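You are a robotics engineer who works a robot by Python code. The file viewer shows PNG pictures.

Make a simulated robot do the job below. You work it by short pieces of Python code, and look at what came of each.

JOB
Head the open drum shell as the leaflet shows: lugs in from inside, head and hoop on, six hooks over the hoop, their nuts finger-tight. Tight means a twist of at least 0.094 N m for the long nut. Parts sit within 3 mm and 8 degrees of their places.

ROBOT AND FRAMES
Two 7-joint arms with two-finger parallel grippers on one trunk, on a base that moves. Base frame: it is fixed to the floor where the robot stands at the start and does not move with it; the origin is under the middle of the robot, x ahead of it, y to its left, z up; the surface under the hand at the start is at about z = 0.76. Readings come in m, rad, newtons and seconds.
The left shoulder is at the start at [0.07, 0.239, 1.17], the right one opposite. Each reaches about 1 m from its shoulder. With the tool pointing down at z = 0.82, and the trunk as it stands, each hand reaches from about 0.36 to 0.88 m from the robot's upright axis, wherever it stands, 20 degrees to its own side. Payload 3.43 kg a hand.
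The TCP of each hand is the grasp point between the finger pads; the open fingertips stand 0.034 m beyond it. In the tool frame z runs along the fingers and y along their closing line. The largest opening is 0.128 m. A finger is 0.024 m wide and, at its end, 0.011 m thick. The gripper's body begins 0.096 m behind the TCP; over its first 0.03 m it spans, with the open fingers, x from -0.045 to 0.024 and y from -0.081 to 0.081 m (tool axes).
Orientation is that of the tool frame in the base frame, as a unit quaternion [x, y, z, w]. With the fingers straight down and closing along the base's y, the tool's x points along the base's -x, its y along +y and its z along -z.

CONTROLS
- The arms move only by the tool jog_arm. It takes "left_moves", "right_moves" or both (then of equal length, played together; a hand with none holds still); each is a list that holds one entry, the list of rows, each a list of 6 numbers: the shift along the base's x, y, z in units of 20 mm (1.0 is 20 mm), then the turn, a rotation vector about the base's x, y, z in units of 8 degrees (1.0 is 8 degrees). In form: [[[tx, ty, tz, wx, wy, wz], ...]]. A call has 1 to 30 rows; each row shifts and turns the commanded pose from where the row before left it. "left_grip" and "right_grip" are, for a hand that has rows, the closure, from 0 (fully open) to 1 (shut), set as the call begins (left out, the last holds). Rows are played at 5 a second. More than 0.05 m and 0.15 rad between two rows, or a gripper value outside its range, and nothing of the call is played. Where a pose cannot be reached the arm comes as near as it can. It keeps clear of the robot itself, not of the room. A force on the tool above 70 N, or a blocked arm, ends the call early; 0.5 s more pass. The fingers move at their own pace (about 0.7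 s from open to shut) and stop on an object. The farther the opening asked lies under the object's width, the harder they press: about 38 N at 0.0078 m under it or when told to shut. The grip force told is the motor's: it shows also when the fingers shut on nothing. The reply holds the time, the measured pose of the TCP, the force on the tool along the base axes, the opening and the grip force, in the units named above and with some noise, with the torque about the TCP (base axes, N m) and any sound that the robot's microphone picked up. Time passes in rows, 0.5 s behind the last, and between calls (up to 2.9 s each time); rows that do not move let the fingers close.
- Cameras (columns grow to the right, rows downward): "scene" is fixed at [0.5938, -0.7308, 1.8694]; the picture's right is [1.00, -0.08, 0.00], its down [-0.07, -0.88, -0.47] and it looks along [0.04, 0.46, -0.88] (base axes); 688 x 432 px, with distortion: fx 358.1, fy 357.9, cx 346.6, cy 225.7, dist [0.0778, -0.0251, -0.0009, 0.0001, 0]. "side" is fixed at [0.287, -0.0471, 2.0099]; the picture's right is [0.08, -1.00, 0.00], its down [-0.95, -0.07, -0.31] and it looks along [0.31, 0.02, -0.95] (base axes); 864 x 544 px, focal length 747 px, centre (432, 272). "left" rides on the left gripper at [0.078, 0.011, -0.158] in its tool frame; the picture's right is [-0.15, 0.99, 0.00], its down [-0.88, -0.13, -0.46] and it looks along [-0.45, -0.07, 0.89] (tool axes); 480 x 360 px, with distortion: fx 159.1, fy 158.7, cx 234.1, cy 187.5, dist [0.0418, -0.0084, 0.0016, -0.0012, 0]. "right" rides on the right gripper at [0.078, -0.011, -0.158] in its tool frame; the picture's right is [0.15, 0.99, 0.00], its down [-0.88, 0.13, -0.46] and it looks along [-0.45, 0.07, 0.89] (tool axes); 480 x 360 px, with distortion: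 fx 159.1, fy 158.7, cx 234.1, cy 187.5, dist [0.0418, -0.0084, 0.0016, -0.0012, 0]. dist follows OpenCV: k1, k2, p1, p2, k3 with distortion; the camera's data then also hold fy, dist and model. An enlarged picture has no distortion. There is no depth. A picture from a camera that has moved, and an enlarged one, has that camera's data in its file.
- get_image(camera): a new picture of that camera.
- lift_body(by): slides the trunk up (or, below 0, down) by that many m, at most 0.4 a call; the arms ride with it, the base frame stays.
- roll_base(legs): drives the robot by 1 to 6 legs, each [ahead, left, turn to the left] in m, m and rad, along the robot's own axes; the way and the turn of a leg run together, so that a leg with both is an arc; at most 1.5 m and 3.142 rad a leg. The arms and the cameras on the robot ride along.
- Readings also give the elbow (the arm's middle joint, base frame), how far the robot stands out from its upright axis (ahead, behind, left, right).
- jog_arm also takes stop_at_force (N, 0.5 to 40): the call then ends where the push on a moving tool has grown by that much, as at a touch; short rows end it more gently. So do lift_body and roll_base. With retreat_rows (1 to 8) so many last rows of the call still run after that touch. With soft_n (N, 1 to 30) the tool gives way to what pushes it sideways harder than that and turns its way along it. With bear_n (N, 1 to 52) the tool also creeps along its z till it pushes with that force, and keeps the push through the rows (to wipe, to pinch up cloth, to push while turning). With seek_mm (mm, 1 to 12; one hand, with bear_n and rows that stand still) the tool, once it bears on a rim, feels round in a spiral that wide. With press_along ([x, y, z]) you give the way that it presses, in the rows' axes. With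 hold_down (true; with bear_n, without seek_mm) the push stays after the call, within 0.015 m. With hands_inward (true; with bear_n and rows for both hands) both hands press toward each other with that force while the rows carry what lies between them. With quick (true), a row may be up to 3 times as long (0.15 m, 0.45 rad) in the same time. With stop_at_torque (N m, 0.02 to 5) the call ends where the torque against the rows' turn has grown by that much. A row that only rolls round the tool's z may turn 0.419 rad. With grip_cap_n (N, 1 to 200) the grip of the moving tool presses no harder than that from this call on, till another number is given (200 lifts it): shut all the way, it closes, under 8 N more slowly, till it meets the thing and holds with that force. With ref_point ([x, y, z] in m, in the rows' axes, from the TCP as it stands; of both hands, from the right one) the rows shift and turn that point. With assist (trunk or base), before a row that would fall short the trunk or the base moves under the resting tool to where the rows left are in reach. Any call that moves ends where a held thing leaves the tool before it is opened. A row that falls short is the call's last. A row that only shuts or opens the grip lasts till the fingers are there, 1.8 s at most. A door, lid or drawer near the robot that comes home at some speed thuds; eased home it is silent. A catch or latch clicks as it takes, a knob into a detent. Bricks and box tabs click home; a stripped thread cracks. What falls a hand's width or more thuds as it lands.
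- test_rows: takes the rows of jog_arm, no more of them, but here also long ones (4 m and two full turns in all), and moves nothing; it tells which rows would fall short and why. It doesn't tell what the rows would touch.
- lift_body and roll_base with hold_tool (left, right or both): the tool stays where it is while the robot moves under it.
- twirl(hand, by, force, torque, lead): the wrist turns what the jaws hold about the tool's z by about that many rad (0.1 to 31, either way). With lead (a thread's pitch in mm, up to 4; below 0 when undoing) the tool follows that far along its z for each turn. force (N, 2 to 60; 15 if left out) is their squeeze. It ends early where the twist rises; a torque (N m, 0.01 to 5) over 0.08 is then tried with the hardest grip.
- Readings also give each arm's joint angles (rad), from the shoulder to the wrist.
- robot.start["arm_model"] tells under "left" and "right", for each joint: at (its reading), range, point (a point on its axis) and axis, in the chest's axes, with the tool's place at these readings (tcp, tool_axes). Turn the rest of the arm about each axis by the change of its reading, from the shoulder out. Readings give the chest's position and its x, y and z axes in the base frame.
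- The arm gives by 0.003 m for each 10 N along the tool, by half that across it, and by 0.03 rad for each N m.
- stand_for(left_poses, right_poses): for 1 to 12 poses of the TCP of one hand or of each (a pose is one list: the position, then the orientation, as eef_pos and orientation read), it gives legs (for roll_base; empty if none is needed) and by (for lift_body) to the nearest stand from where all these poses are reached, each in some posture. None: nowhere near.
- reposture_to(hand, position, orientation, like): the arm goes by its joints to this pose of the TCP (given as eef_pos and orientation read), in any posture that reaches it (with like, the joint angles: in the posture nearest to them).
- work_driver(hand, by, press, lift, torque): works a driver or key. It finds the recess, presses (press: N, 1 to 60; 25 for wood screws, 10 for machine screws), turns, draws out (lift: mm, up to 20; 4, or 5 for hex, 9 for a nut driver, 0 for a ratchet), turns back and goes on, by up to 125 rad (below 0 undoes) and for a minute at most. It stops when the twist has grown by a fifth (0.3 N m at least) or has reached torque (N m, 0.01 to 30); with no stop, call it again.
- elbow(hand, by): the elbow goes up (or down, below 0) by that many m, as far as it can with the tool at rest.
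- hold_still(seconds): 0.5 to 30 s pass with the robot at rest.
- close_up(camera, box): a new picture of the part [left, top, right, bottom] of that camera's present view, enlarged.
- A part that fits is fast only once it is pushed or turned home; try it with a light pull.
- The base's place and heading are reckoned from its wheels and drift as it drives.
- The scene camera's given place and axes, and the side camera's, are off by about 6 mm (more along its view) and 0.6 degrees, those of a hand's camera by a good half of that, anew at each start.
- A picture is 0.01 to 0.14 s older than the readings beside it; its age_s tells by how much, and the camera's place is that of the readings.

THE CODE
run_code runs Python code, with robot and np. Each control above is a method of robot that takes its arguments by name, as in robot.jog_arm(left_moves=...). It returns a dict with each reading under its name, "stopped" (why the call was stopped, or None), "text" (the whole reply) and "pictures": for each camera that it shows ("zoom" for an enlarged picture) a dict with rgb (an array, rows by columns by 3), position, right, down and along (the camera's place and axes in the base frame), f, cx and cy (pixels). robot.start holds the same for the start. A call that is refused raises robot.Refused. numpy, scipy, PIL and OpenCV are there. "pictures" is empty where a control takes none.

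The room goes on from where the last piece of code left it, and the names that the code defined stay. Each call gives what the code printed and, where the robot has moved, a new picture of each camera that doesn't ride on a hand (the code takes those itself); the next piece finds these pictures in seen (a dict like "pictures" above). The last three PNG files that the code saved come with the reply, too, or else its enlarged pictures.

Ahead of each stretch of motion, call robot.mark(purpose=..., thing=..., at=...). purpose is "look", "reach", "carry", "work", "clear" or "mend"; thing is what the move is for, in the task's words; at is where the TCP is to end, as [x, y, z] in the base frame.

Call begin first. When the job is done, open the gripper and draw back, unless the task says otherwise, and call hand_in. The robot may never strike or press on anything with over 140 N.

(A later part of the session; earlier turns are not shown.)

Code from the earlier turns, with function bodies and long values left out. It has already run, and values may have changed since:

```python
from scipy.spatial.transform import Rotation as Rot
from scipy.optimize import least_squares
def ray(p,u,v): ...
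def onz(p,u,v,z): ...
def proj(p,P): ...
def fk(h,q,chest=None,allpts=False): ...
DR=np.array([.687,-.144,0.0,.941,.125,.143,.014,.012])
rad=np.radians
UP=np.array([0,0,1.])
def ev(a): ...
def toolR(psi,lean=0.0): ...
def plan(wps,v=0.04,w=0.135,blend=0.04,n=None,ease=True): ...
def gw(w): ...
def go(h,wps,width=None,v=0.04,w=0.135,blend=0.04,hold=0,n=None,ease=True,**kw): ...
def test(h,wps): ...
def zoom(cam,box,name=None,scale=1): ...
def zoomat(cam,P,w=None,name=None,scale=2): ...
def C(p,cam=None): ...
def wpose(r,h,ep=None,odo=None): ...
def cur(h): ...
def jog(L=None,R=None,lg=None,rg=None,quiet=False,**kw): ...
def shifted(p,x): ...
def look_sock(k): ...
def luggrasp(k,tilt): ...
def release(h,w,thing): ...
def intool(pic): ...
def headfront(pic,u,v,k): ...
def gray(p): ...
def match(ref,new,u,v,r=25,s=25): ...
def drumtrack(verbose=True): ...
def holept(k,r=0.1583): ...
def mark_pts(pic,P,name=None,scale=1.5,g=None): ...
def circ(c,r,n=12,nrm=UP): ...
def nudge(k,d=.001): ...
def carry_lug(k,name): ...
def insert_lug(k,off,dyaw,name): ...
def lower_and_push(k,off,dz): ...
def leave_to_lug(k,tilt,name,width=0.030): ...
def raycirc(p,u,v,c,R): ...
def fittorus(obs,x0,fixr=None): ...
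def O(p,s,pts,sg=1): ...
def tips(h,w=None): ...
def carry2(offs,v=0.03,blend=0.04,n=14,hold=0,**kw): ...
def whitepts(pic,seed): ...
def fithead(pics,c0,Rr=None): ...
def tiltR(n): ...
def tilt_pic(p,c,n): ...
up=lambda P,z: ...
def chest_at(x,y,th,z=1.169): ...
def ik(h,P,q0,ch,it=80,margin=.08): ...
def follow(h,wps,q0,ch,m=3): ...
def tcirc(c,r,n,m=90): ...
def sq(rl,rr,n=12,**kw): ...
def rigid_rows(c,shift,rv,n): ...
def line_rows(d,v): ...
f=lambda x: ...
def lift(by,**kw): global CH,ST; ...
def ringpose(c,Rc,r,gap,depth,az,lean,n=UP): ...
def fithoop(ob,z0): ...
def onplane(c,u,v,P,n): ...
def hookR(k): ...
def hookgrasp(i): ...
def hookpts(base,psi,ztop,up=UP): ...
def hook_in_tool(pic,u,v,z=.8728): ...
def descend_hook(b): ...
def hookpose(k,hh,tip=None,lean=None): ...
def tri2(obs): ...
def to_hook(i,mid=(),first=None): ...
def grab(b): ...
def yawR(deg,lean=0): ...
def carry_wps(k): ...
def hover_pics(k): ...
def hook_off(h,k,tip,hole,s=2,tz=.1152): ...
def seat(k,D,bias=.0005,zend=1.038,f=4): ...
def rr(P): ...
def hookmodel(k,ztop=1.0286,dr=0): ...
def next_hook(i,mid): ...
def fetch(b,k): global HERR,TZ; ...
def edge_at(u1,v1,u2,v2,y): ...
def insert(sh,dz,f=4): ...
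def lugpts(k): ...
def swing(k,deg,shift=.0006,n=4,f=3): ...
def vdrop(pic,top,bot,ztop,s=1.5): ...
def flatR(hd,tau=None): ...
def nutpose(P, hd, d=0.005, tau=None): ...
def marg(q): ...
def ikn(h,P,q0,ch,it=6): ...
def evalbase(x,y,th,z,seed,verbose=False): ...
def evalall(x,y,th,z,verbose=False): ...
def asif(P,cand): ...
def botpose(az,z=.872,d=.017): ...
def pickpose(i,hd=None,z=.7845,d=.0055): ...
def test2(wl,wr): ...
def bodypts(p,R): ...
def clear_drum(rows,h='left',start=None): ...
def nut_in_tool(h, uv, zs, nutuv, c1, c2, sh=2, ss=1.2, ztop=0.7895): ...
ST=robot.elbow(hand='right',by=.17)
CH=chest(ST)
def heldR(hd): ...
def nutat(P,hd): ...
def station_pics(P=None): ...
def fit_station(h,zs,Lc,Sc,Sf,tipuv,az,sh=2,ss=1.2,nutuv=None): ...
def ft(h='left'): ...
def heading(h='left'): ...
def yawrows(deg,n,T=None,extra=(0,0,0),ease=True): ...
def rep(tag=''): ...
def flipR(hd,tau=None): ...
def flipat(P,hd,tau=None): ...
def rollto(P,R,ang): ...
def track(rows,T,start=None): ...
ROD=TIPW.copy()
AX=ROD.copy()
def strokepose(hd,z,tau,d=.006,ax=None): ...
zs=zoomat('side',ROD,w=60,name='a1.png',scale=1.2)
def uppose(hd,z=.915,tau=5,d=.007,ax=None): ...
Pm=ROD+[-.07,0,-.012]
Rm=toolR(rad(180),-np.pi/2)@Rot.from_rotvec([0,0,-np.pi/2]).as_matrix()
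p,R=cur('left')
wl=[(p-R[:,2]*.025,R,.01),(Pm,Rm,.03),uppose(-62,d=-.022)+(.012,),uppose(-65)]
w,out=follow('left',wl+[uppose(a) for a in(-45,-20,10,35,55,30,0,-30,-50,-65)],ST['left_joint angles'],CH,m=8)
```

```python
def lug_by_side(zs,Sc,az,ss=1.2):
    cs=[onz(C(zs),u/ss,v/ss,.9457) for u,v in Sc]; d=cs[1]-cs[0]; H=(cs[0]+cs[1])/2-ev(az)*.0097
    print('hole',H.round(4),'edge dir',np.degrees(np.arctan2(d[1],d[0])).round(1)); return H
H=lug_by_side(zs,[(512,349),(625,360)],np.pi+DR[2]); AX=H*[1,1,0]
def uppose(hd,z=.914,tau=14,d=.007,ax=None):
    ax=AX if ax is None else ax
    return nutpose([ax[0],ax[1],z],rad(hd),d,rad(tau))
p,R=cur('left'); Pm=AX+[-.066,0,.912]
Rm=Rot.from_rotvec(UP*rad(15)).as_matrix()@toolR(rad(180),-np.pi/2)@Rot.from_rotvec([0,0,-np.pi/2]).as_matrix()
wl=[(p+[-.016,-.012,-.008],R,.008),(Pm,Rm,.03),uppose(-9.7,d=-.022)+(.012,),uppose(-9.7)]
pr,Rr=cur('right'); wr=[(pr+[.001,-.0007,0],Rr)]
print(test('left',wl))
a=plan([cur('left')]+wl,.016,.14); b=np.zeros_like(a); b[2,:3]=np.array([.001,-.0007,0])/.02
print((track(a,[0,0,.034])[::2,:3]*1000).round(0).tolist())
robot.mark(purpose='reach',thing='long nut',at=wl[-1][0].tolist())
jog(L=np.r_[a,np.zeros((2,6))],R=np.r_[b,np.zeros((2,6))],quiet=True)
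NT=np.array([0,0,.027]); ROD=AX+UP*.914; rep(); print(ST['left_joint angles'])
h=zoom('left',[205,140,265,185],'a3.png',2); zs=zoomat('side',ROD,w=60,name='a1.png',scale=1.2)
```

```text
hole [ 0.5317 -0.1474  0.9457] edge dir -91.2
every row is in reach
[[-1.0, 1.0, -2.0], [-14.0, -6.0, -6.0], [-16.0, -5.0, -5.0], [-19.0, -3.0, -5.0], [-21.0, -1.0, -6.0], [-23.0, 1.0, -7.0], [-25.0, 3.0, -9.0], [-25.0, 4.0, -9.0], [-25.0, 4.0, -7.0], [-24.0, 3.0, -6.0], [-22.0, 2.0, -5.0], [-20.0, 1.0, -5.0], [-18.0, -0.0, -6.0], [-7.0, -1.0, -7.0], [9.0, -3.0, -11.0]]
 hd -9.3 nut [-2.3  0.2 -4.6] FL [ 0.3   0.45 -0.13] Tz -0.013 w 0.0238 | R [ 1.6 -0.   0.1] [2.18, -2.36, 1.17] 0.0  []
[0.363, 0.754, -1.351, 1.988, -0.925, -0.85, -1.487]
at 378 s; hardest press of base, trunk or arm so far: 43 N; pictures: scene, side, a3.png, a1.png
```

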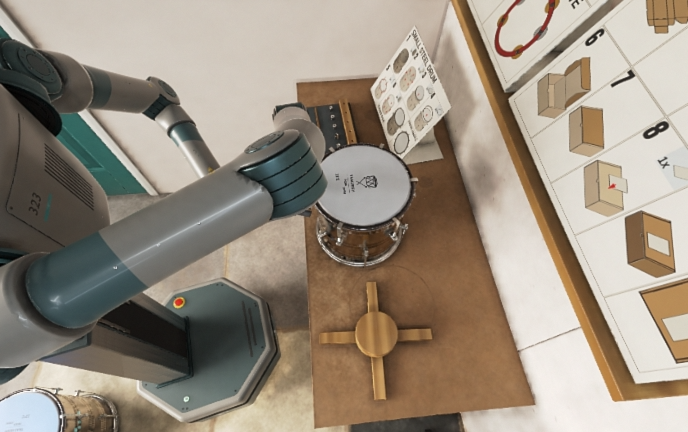

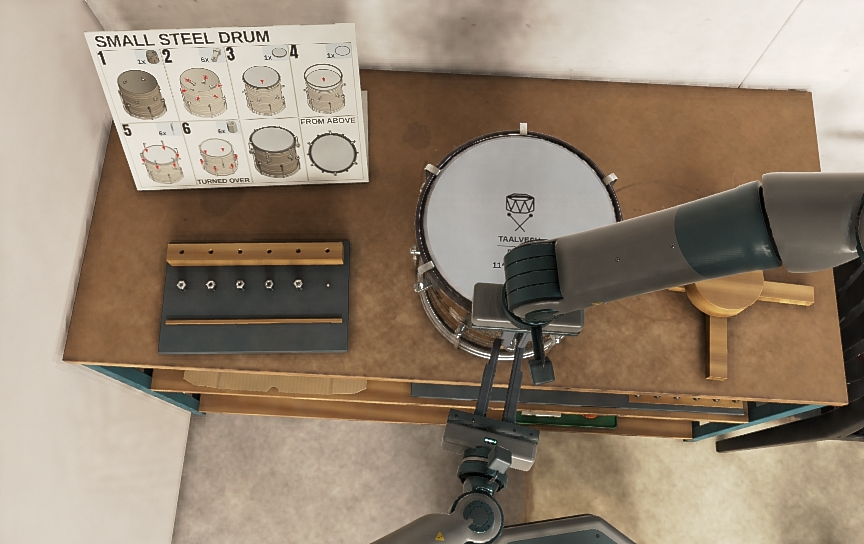

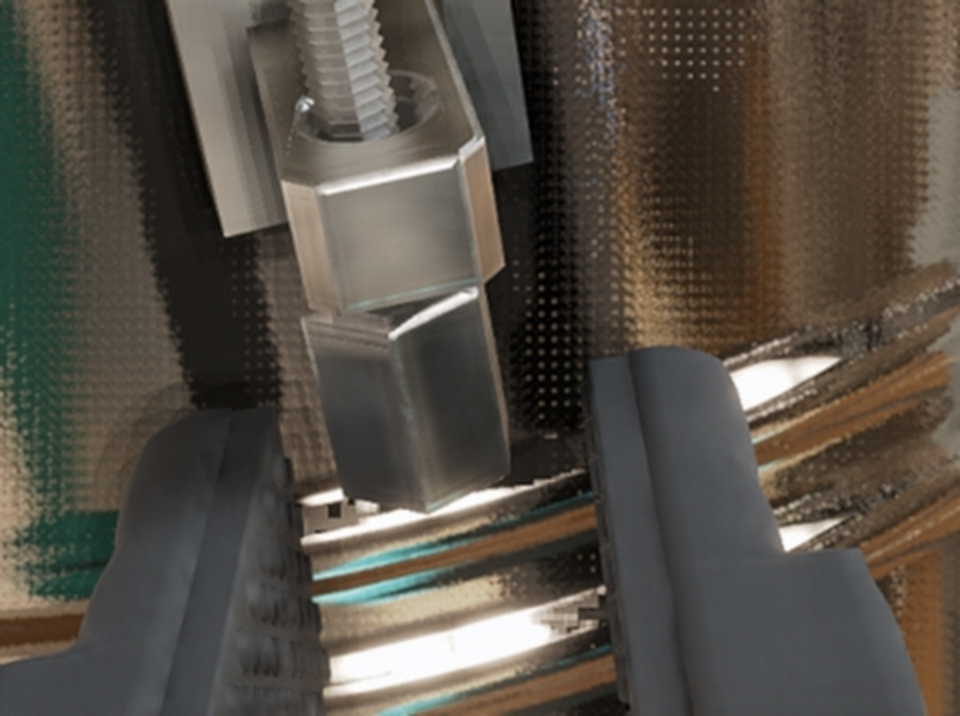

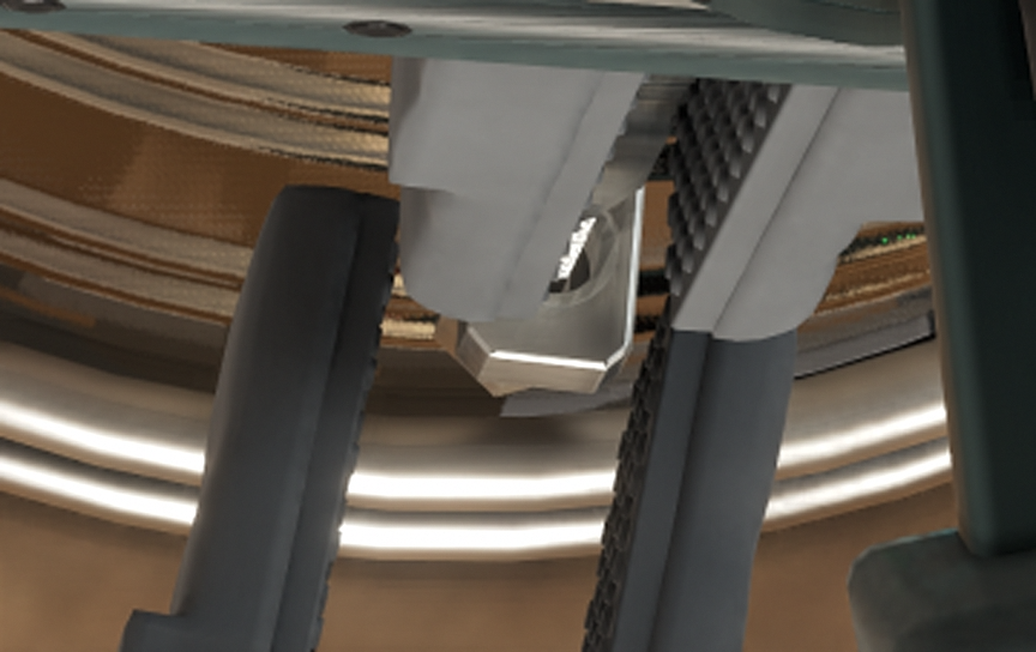

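```python
def fit_hand(h,zs,Lc,Sc,Sf,az,sh=2,ss=1.2):
    p,R=wpose(h['st'],'left'); ih=intool(h)
    cs=[onz(C(zs),u/ss,v/ss,.9457) for u,v in Sc]; mid=(cs[0]+cs[1])/2; out=ev(az); t=np.cross(UP,out); H=mid-out*.0097
    cw=[mid-t*.005,mid+t*.005]
    def f(x):
        e=[proj(ih,R.T@(c-x))[0]*sh-uv for c,uv in zip(cw,Lc)]
        e+=[proj(C(zs),x+R@np.array(T))[0]*ss-uv for T,uv in Sf]
        return np.concatenate(e)/10
    s=least_squares(f,p,x_scale=1e-3); print('hole',H.round(4),'tcp err',(s.x-p).round(4),'res',s.fun.round(2)); return s.x,H
w=ST['left_gripper_width']
X,H=fit_hand(h,zs,[(324,190),(459,154)],[(494,354),(605,367)],[([.0117,-w/2-.0005,.034],(399,200))],np.pi+DR[2])
R=cur('left')[1]; a=R[:,2]*[1,1,0]; a/=np.linalg.norm(a)
def hand_ray_plane(h,X,uv,P0,n,s=2):
    R=wpose(h['st'],'left')[1]; o,d=ray(intool(h),uv[0]/s,uv[1]/s); o=X+R@o; d=R@d; return o+d*((P0-o)@n)/(d@n)
for uv in((390,336),(428,513)): print('nut corner',hand_ray_plane(h,X,uv,H-a*.0075,a).round(4))
for uv in((343,311),(476,280)): print('lug bottom',hand_ray_plane(h,X,uv,H+ev(np.pi+DR[2])*.0097,ev(DR[2])).round(4))
print('pivot',X+R@NT)
```

```text
hole [ 0.5317 -0.1473  0.9457] tcp err [ 0.0002  0.0005 -0.001 ] res [-0.53 -0.05  0.44  0.1  -0.14  0.03]
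nut corner [ 0.5244 -0.1454  0.932 ]
nut corner [ 0.5244 -0.1456  0.9164]
lug bottom [ 0.522  -0.1423  0.9363]
lug bottom [ 0.522  -0.1518  0.9362]
pivot [ 0.5296 -0.1468  0.9084]
at 378 s; hardest press of base, trunk or arm so far: 43 N; pictures: none, as the robot has not moved
```

```python
AX=np.array([.5317,-.1468,0]); ROD=AX+UP*.915
sh=ROD-(X+R@NT); print(sh)
robot.mark(purpose='reach',thing='long nut',at=(cur('left')[0]+sh).tolist())
jog(L=[np.r_[sh*.6/.02,0,0,0],np.r_[sh*.4/.02,0,0,0]],R=[[.0004/.02,-.0005/.02,0,0,0,0]]*2,rg=1.0,quiet=True); rep()
robot.mark(purpose='work',thing='long nut',at=uppose(55)[0].tolist())
GRIP=gw(.0108)
jog(L=np.r_[np.zeros((2,6)),yawrows(55-heading(),10),np.zeros((2,6))],lg=GRIP,stop_at_torque=.15,quiet=True); rep(); print(ST['left_gripper_force'],ST['left_joint angles'])
h=zoom('left',[205,140,265,185],'a3.png',2); hr=zoom('right',[215,140,265,177.5],'a2.png',2)
```

```text
[ 0.0021 -0.      0.0066]
 hd -9.3 nut [-0.8  0.3 -1. ] FL [ 0.1 -0.6 -0.2] Tz 0.015 w 0.0238 | R [1.7 0.1 0.2] [1.4, 0.1, 2.2] 0.03  []
 hd 55.0 nut [0.9 0.3 0.5] FL [-0.52  2.55  0.62] Tz 0.011 w 0.013 | R [ 2.7 -1.2  0. ] [2.47, -1.95, 3.01] 0.02  []
9.3 [0.22, 0.042, -1.021, 1.614, -1.138, -1.789, -1.644]
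at 382 s; hardest press of base, trunk or arm so far: 43 N; pictures: scene, side, a3.png, a2.png
```

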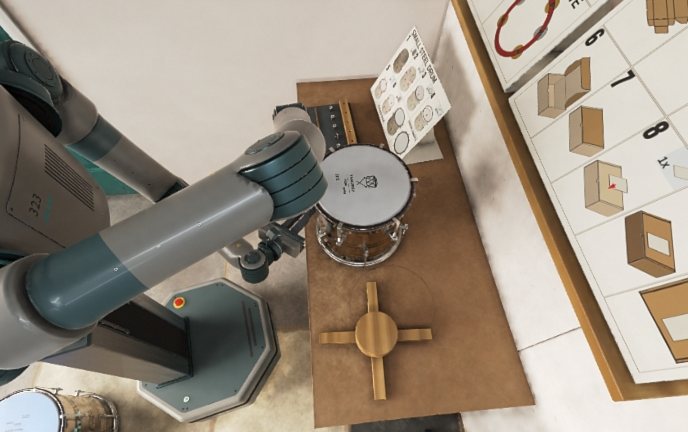

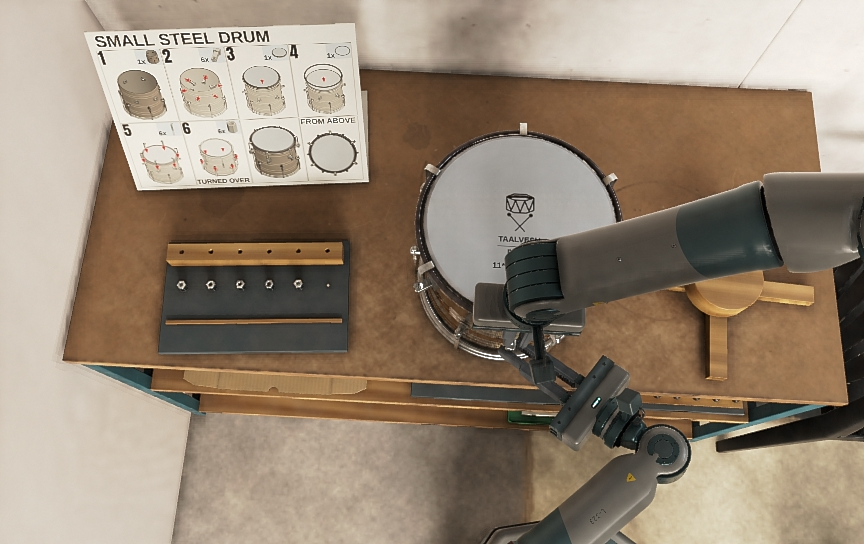

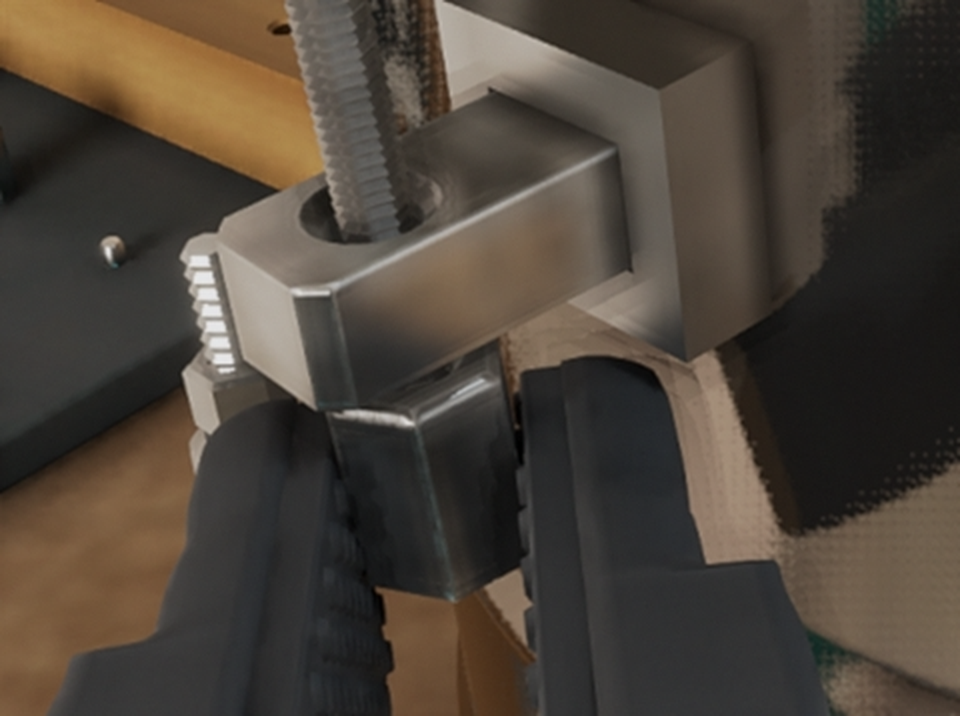

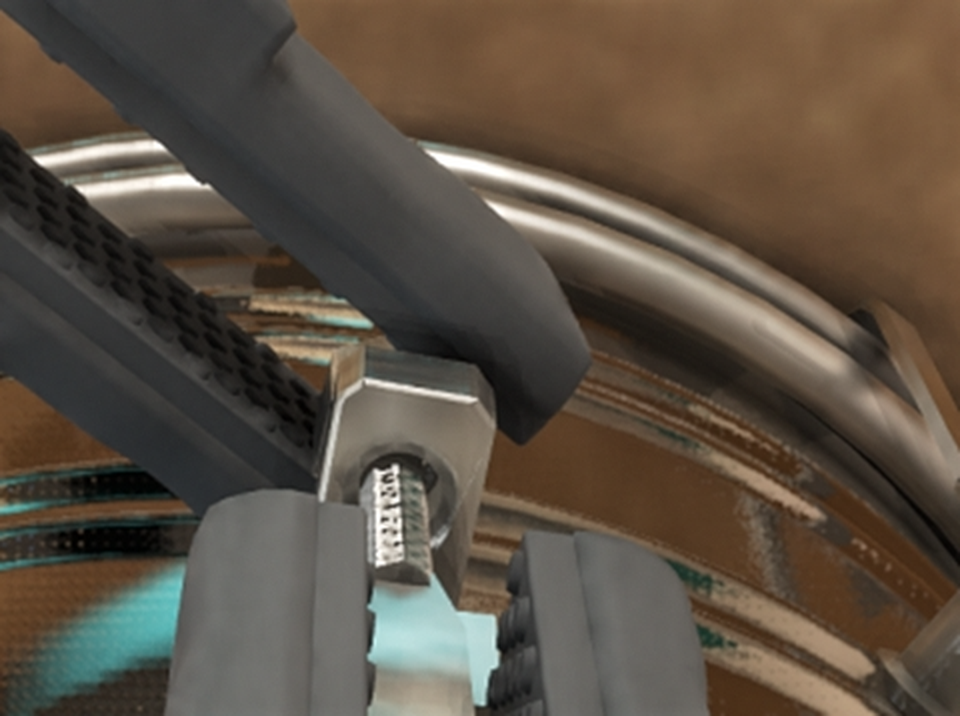

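```python
OPEN=gw(.021)
jog(L=np.r_[np.zeros((1,6)),yawrows(-120,16,extra=(0,0,-.0008))],lg=OPEN,stop_at_force=4,quiet=True); rep(); print(ST['left_joint angles'],ST['left_elbow'],ST['clock'])
h=zoom('left',[205,140,265,185],'a3.png',2); hr=zoom('right',[215,140,265,177.5],'a2.png',2)
```

```text
hd -35.8 nut [ 2.3 -4.9  2.2] FL [-1.  -0.3 -1.3] Tz 0.012 w 0.0206 | R [ 2.3 -0.2 -0.6] [2.9, -0.2, -0.6] 0.01 stopped in row 15 (left hand): the force on the tool changed by as much as was asked; the commanded pose now lies on the row's line, as far along as the tool got []
[0.236, 0.817, -0.965, 1.861, -1.248, -0.03, -1.236] [0.0576, 0.1733, 1.0832] 385.8
at 386 s; hardest press of base, trunk or arm so far: 43 N; pictures: scene, side, a3.png, a2.png
```

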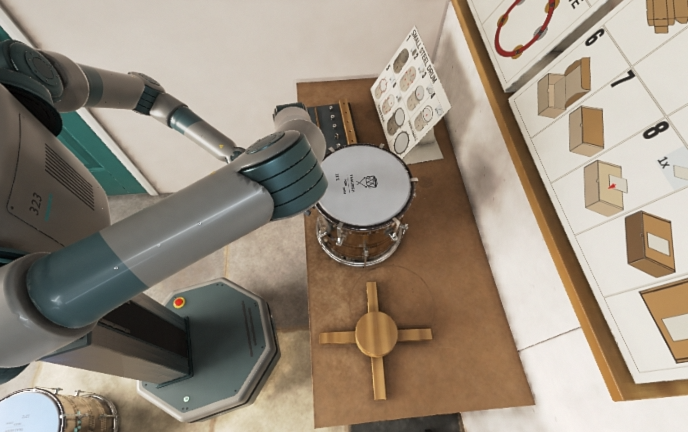

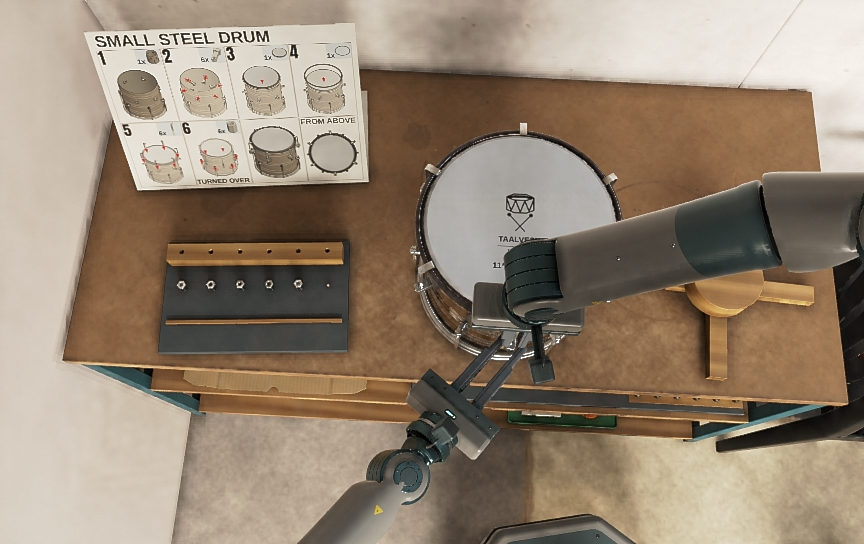

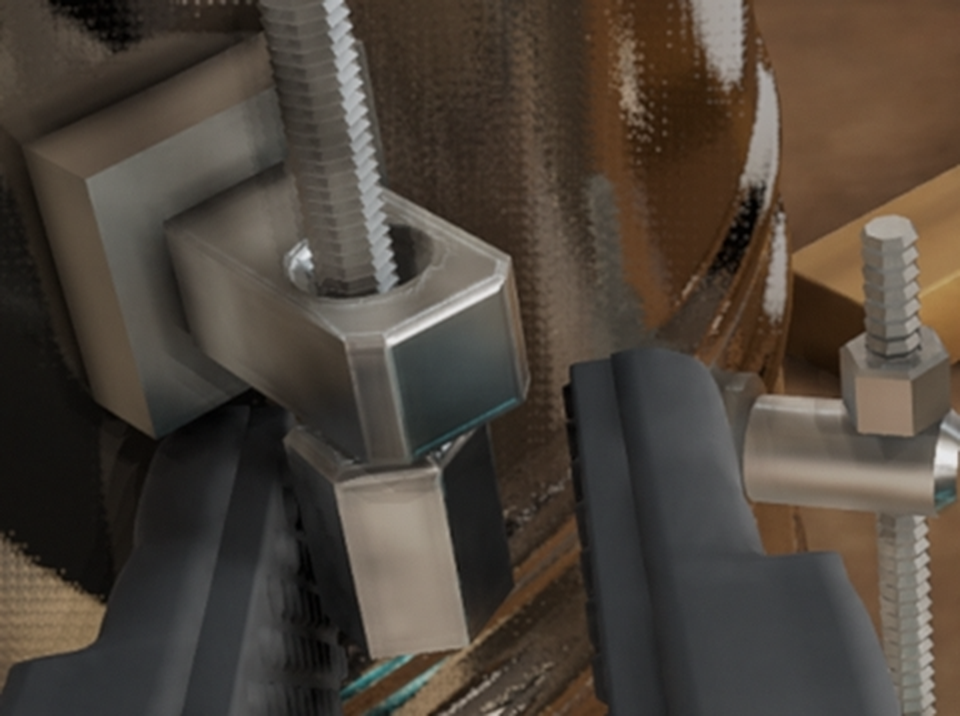

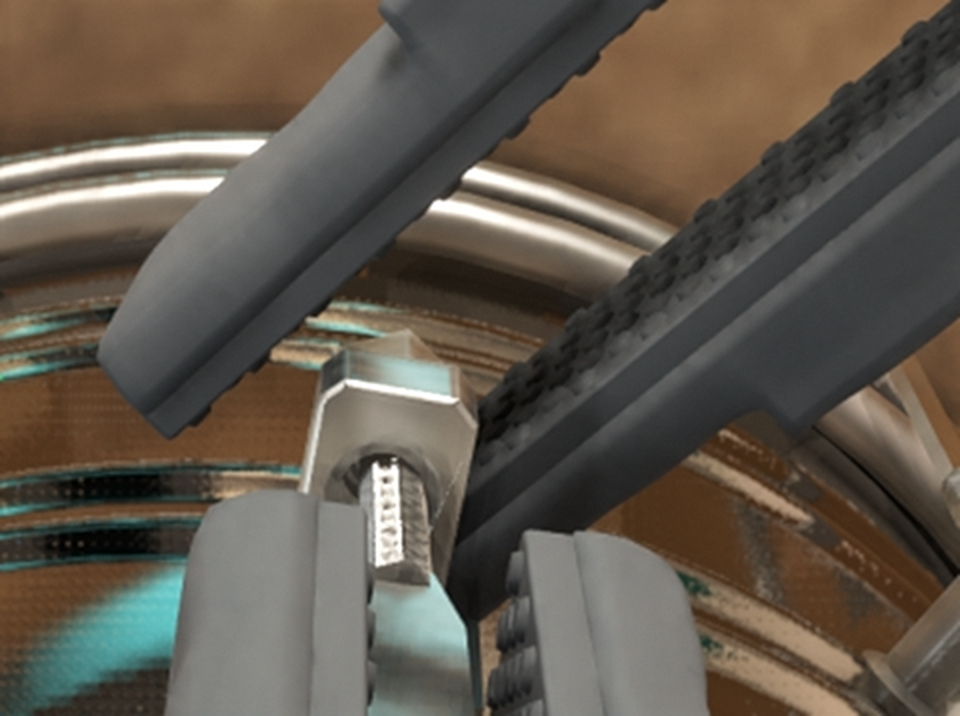

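```python
def piv(d=None):
    p,R=cur('left'); a=R[:,2]*[1,1,0]; a/=np.linalg.norm(a); t=np.cross(UP,a); T=p+R[:,2]*.034
    return np.array([(T-AX)@a,(T-AX)@t,T[2]])
tg=uppose(0,z=.915,tau=7,d=.004)
robot.mark(purpose='mend',thing='long nut',at=tg[0].tolist())
go('left',[uppose(-33,z=.9145,tau=13,d=.005)+(.002,),tg],v=.004,w=.08,hold=2,quiet=True); rep(); print(piv(),ST['left_joint angles'])
h=zoom('left',[205,140,265,185],'a3.png',2); zs=zoomat('side',ROD,w=60,name='a1.png',scale=1.2)
```

```text
hd 0.0 nut [-1.6 -0.3 -0.6] FL [ 0.26  0.05 -0.42] Tz -0.051 w 0.0206 | R [ 2.4 -0.4 -0.6] [0.43, -0.5, 0.09] -0.01  []
[ 0.0053 -0.0003  0.9135] [0.148, 0.613, -1.122, 1.93, -1.131, -0.89, -1.499]
at 389 s; hardest press of base, trunk or arm so far: 43 N; pictures: scene, side, a3.png, a1.png
```

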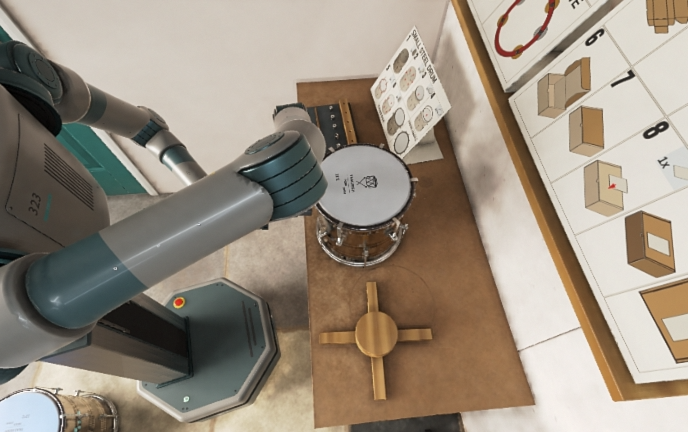

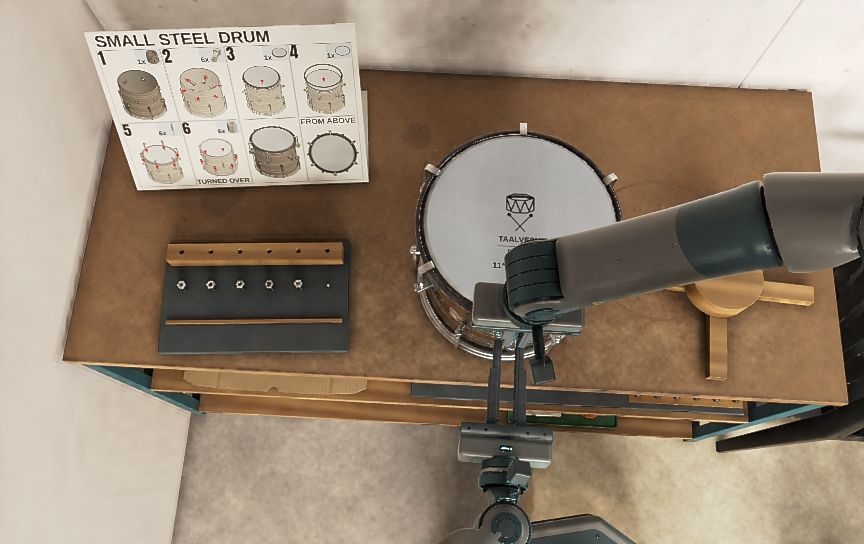

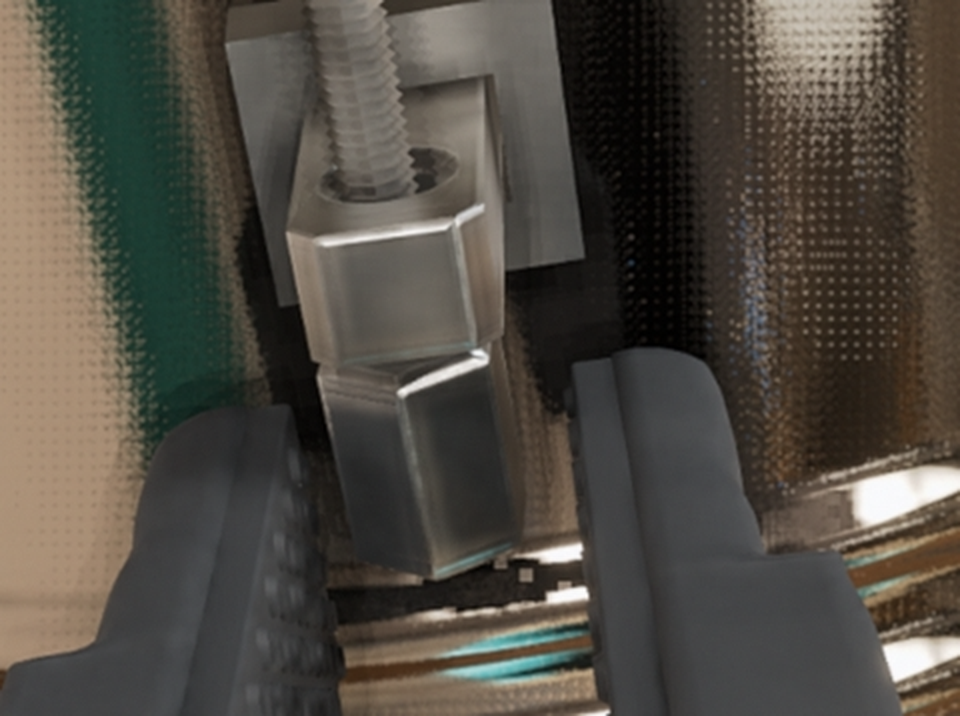

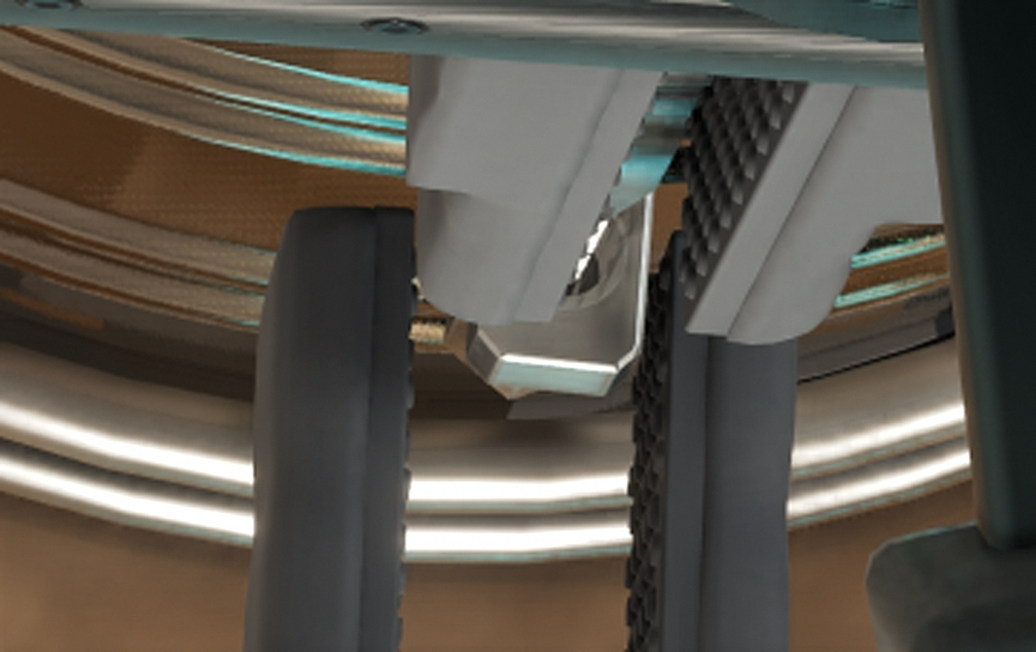

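```python
robot.mark(purpose='work',thing='long nut',at=(cur('left')[0]+[.015,.004,0]).tolist())
t0=ST['clock']
jog(L=np.r_[np.zeros((3,6)),np.tile([.002/.02,0,0,0,0,0],(2,1)),np.zeros((2,6))],bear_n=3.5,press_along=[0,1,0],quiet=True); rep(); print(piv(),ST['clock']-t0)
h=zoom('left',[205,140,265,185],'a3.png',2)
```

```text
hd -0.1 nut [ 1.4  4.5 -0.6] FL [-1.27 -2.88  0.09] Tz -0.013 w 0.0212 | R [ 2.4 -0.6 -0.6] [0.93, 0.1, -0.35] 0.0  []
[0.0083 0.0045 0.9136] 1.6000000000000227
at 390 s; hardest press of base, trunk or arm so far: 43 N; pictures: scene, side, a3.png
```

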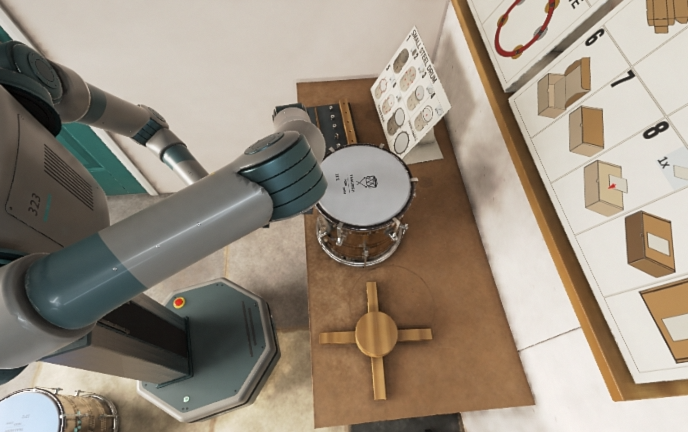

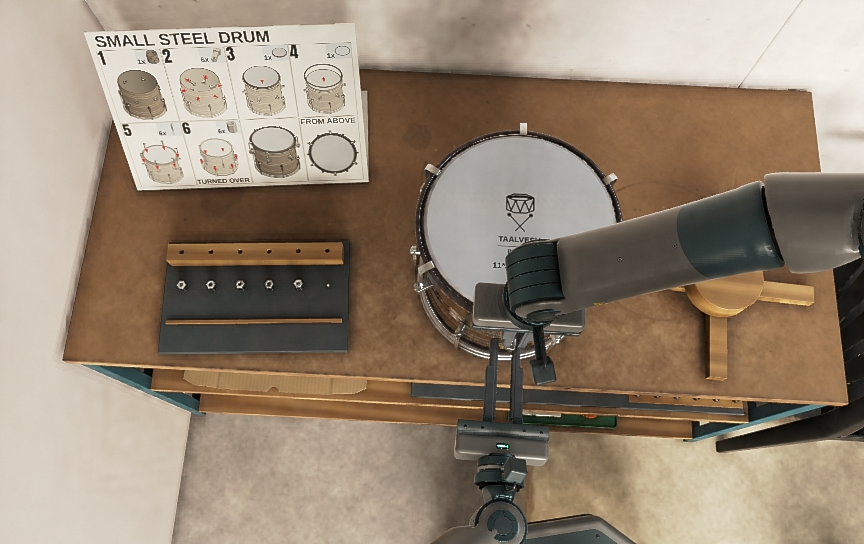

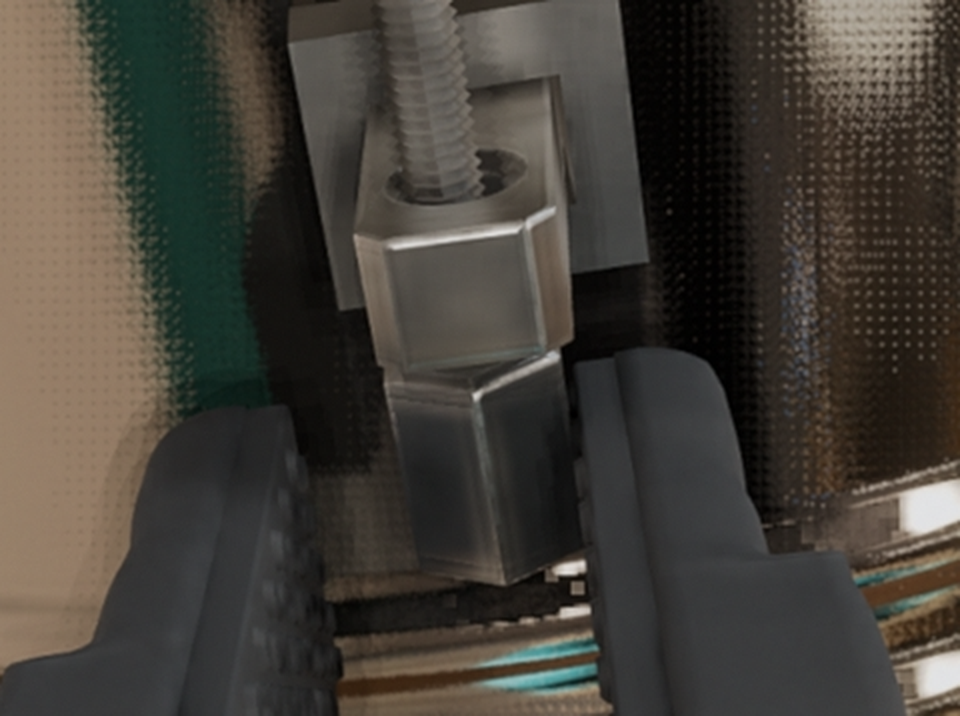

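```python
jog(L=np.r_[np.tile([.0015/.02,0,0,0,0,0],(3,1)),np.zeros((2,6))],bear_n=3.5,press_along=[0,1,0],quiet=True); rep(); print(piv())
h=zoom('left',[205,140,265,185],'a3.png',2)
```

```text
hd -0.1 nut [6.5 4.6 0.4] FL [-1.82 -2.84 -0.68] Tz 0.016 w 0.0213 | R [ 2.5 -0.5 -0.6] [1.06, -0.39, -0.25] -0.02  []
[0.0134 0.0046 0.9145]
at 391 s; hardest press of base, trunk or arm so far: 43 N; pictures: scene, side, a3.png
```

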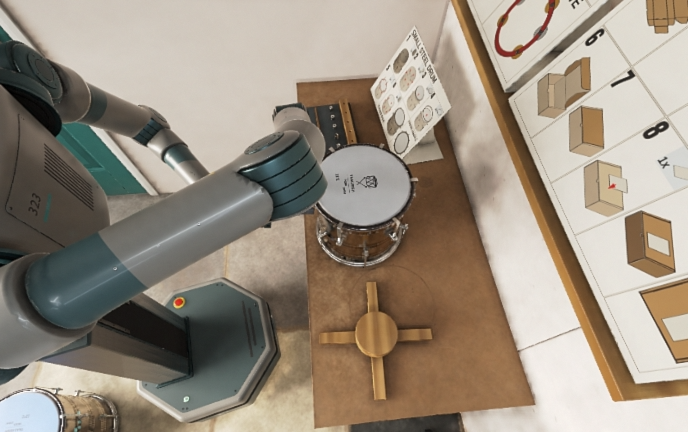

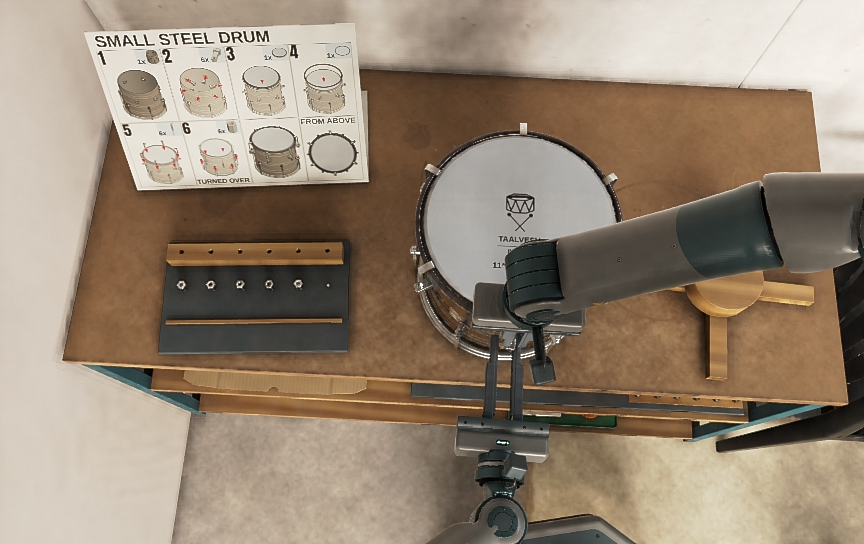

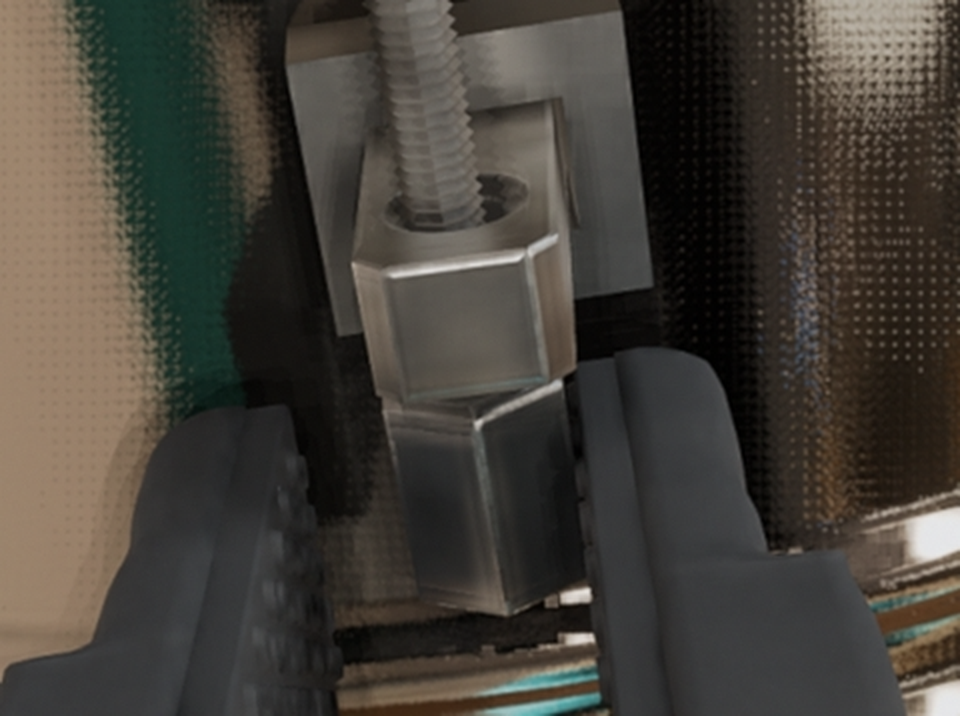

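```python
def simrows(q0,rows,ch,taus=(.25,),tail=1.0,dt=.02):
    q=np.array(q0,float); p,R=fk('left',q,ch); aims=[]
    for r in rows:
        for half in(0,1):
            p=p+r[:3]*.01; R=Rot.from_rotvec(r[3:]*rad(4)).as_matrix()@R; q,e,_=ik('left',(p,R),q,ch,margin=.02); aims.append(q.copy())
    aims+= [aims[-1]]*int(tail*10); s=[np.array(q0,float) for _ in taus]; out=[]
    for a in aims:
        for _ in range(int(.1/dt)):
            u=a
            for i,t in enumerate(taus): s[i]=s[i]+(u-s[i])*(1-np.exp(-dt/t)); u=s[i]
        out.append(s[-1].copy())
    return np.array(out),np.array(aims)
def yawrows0(p,R,deg,n,T):
    c=R@T; u=np.ones(n); u[0]=u[-1]=.5; u/=u.sum(); v=-c; rows=[]
    for f in u:
        Q=Rot.from_rotvec(UP*rad(deg)*f).as_matrix(); rows.append(np.r_[(Q@v-v)/.02,0,0,deg*f/8]); v=Q@v
    return np.array(rows)
qA=np.array([0.22,0.042,-1.021,1.614,-1.138,-1.789,-1.644]); p,R=fk('left',qA,CH); c0=p+R@NT
for taus in((.25,),(.125,.125)):
    out,aims=simrows(qA,yawrows0(p,R,-120,16,NT),CH,taus); print(taus)
    for q in out[3::3]:
        pp,RR=fk('left',q,CH); print(round(np.degrees(np.arctan2(RR[1,2],RR[0,2])),1),((pp+RR@NT-c0)*1000).round(1),q.round(2))
```

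```text
(0.25,)
48.4 [ 0.8  0.8 -0.2] [ 0.21  0.11 -1.05  1.69 -1.11 -1.72 -1.66]
38.2 [ 2.4  2.  -0.2] [ 0.19  0.22 -1.1   1.8  -1.06 -1.59 -1.68]
26.7 [ 3.7  2.1 -0. ] [ 0.2   0.36 -1.15  1.89 -0.99 -1.44 -1.68]
14.8 [4.5 1.3 0.4] [ 0.22  0.49 -1.19  1.96 -0.94 -1.26 -1.65]
2.8 [ 4.9 -0.   1. ] [ 0.26  0.63 -1.23  2.   -0.9  -1.04 -1.61]
-9.2 [ 5.1 -1.3  1.9] [ 0.32  0.74 -1.26  1.99 -0.91 -0.8  -1.53]
-21.1 [ 5.5 -2.6  4.5] [ 0.35  0.82 -1.25  1.95 -1.   -0.52 -1.4 ]
-34.1 [ 10.2 -14.7  14.3] [ 0.22  0.79 -0.94  1.87 -1.23 -0.06 -1.26]
-45.3 [ 8.6 -8.1  1.7] [ 0.16  0.72 -0.7   1.76 -1.19  0.36 -1.37]
-56.4 [ 4.7 -3.6 -3.7] [ 0.21  0.68 -0.63  1.63 -1.12  0.68 -1.49]
-62.5 [ 1.8 -1.4 -2.2] [ 0.25  0.66 -0.61  1.56 -1.08  0.84 -1.54]
-64.4 [ 0.6 -0.5 -0.8] [ 0.27  0.66 -0.61  1.54 -1.07  0.88 -1.56]
-64.9 [ 0.2 -0.1 -0.2] [ 0.27  0.66 -0.61  1.53 -1.07  0.9  -1.57]
(0.125, 0.125)
48.9 [ 0.6  0.7 -0.1] [ 0.21  0.11 -1.05  1.69 -1.11 -1.72 -1.66]
38.3 [ 1.7  1.4 -0.2] [ 0.19  0.22 -1.1   1.8  -1.06 -1.59 -1.68]
26.5 [2.3 1.2 0. ] [ 0.2   0.36 -1.15  1.9  -0.99 -1.44 -1.68]
14.4 [2.5 0.5 0.3] [ 0.22  0.5  -1.19  1.97 -0.93 -1.25 -1.66]
2.4 [ 2.7 -0.3  0.6] [ 0.26  0.63 -1.23  2.   -0.9  -1.04 -1.61]
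-9.6 [ 2.7 -0.9  1.2] [ 0.32  0.75 -1.26  2.   -0.9  -0.8  -1.53]
-21.6 [ 3.  -1.6  2.9] [ 0.36  0.83 -1.26  1.95 -0.99 -0.52 -1.41]
-34.5 [  6.9 -12.4  11.1] [ 0.24  0.8  -0.98  1.87 -1.24 -0.07 -1.23]
-45.6 [ 4.9 -4.5 -0.8] [ 0.14  0.72 -0.68  1.76 -1.22  0.39 -1.35]
-57.1 [ 1.7 -1.3 -3.2] [ 0.2   0.68 -0.61  1.63 -1.12  0.71 -1.49]
-63.5 [ 0.4 -0.4 -1. ] [ 0.26  0.66 -0.61  1.55 -1.07  0.86 -1.55]
-64.9 [ 0.1 -0.1 -0.2] [ 0.27  0.66 -0.61  1.53 -1.07  0.9  -1.57]
-65.1 [ 0. -0. -0.] [ 0.27  0.66 -0.61  1.53 -1.06  0.9  -1.57]
at 391 s; hardest press of base, trunk or arm so far: 43 N; pictures: none, as the robot has not moved
```

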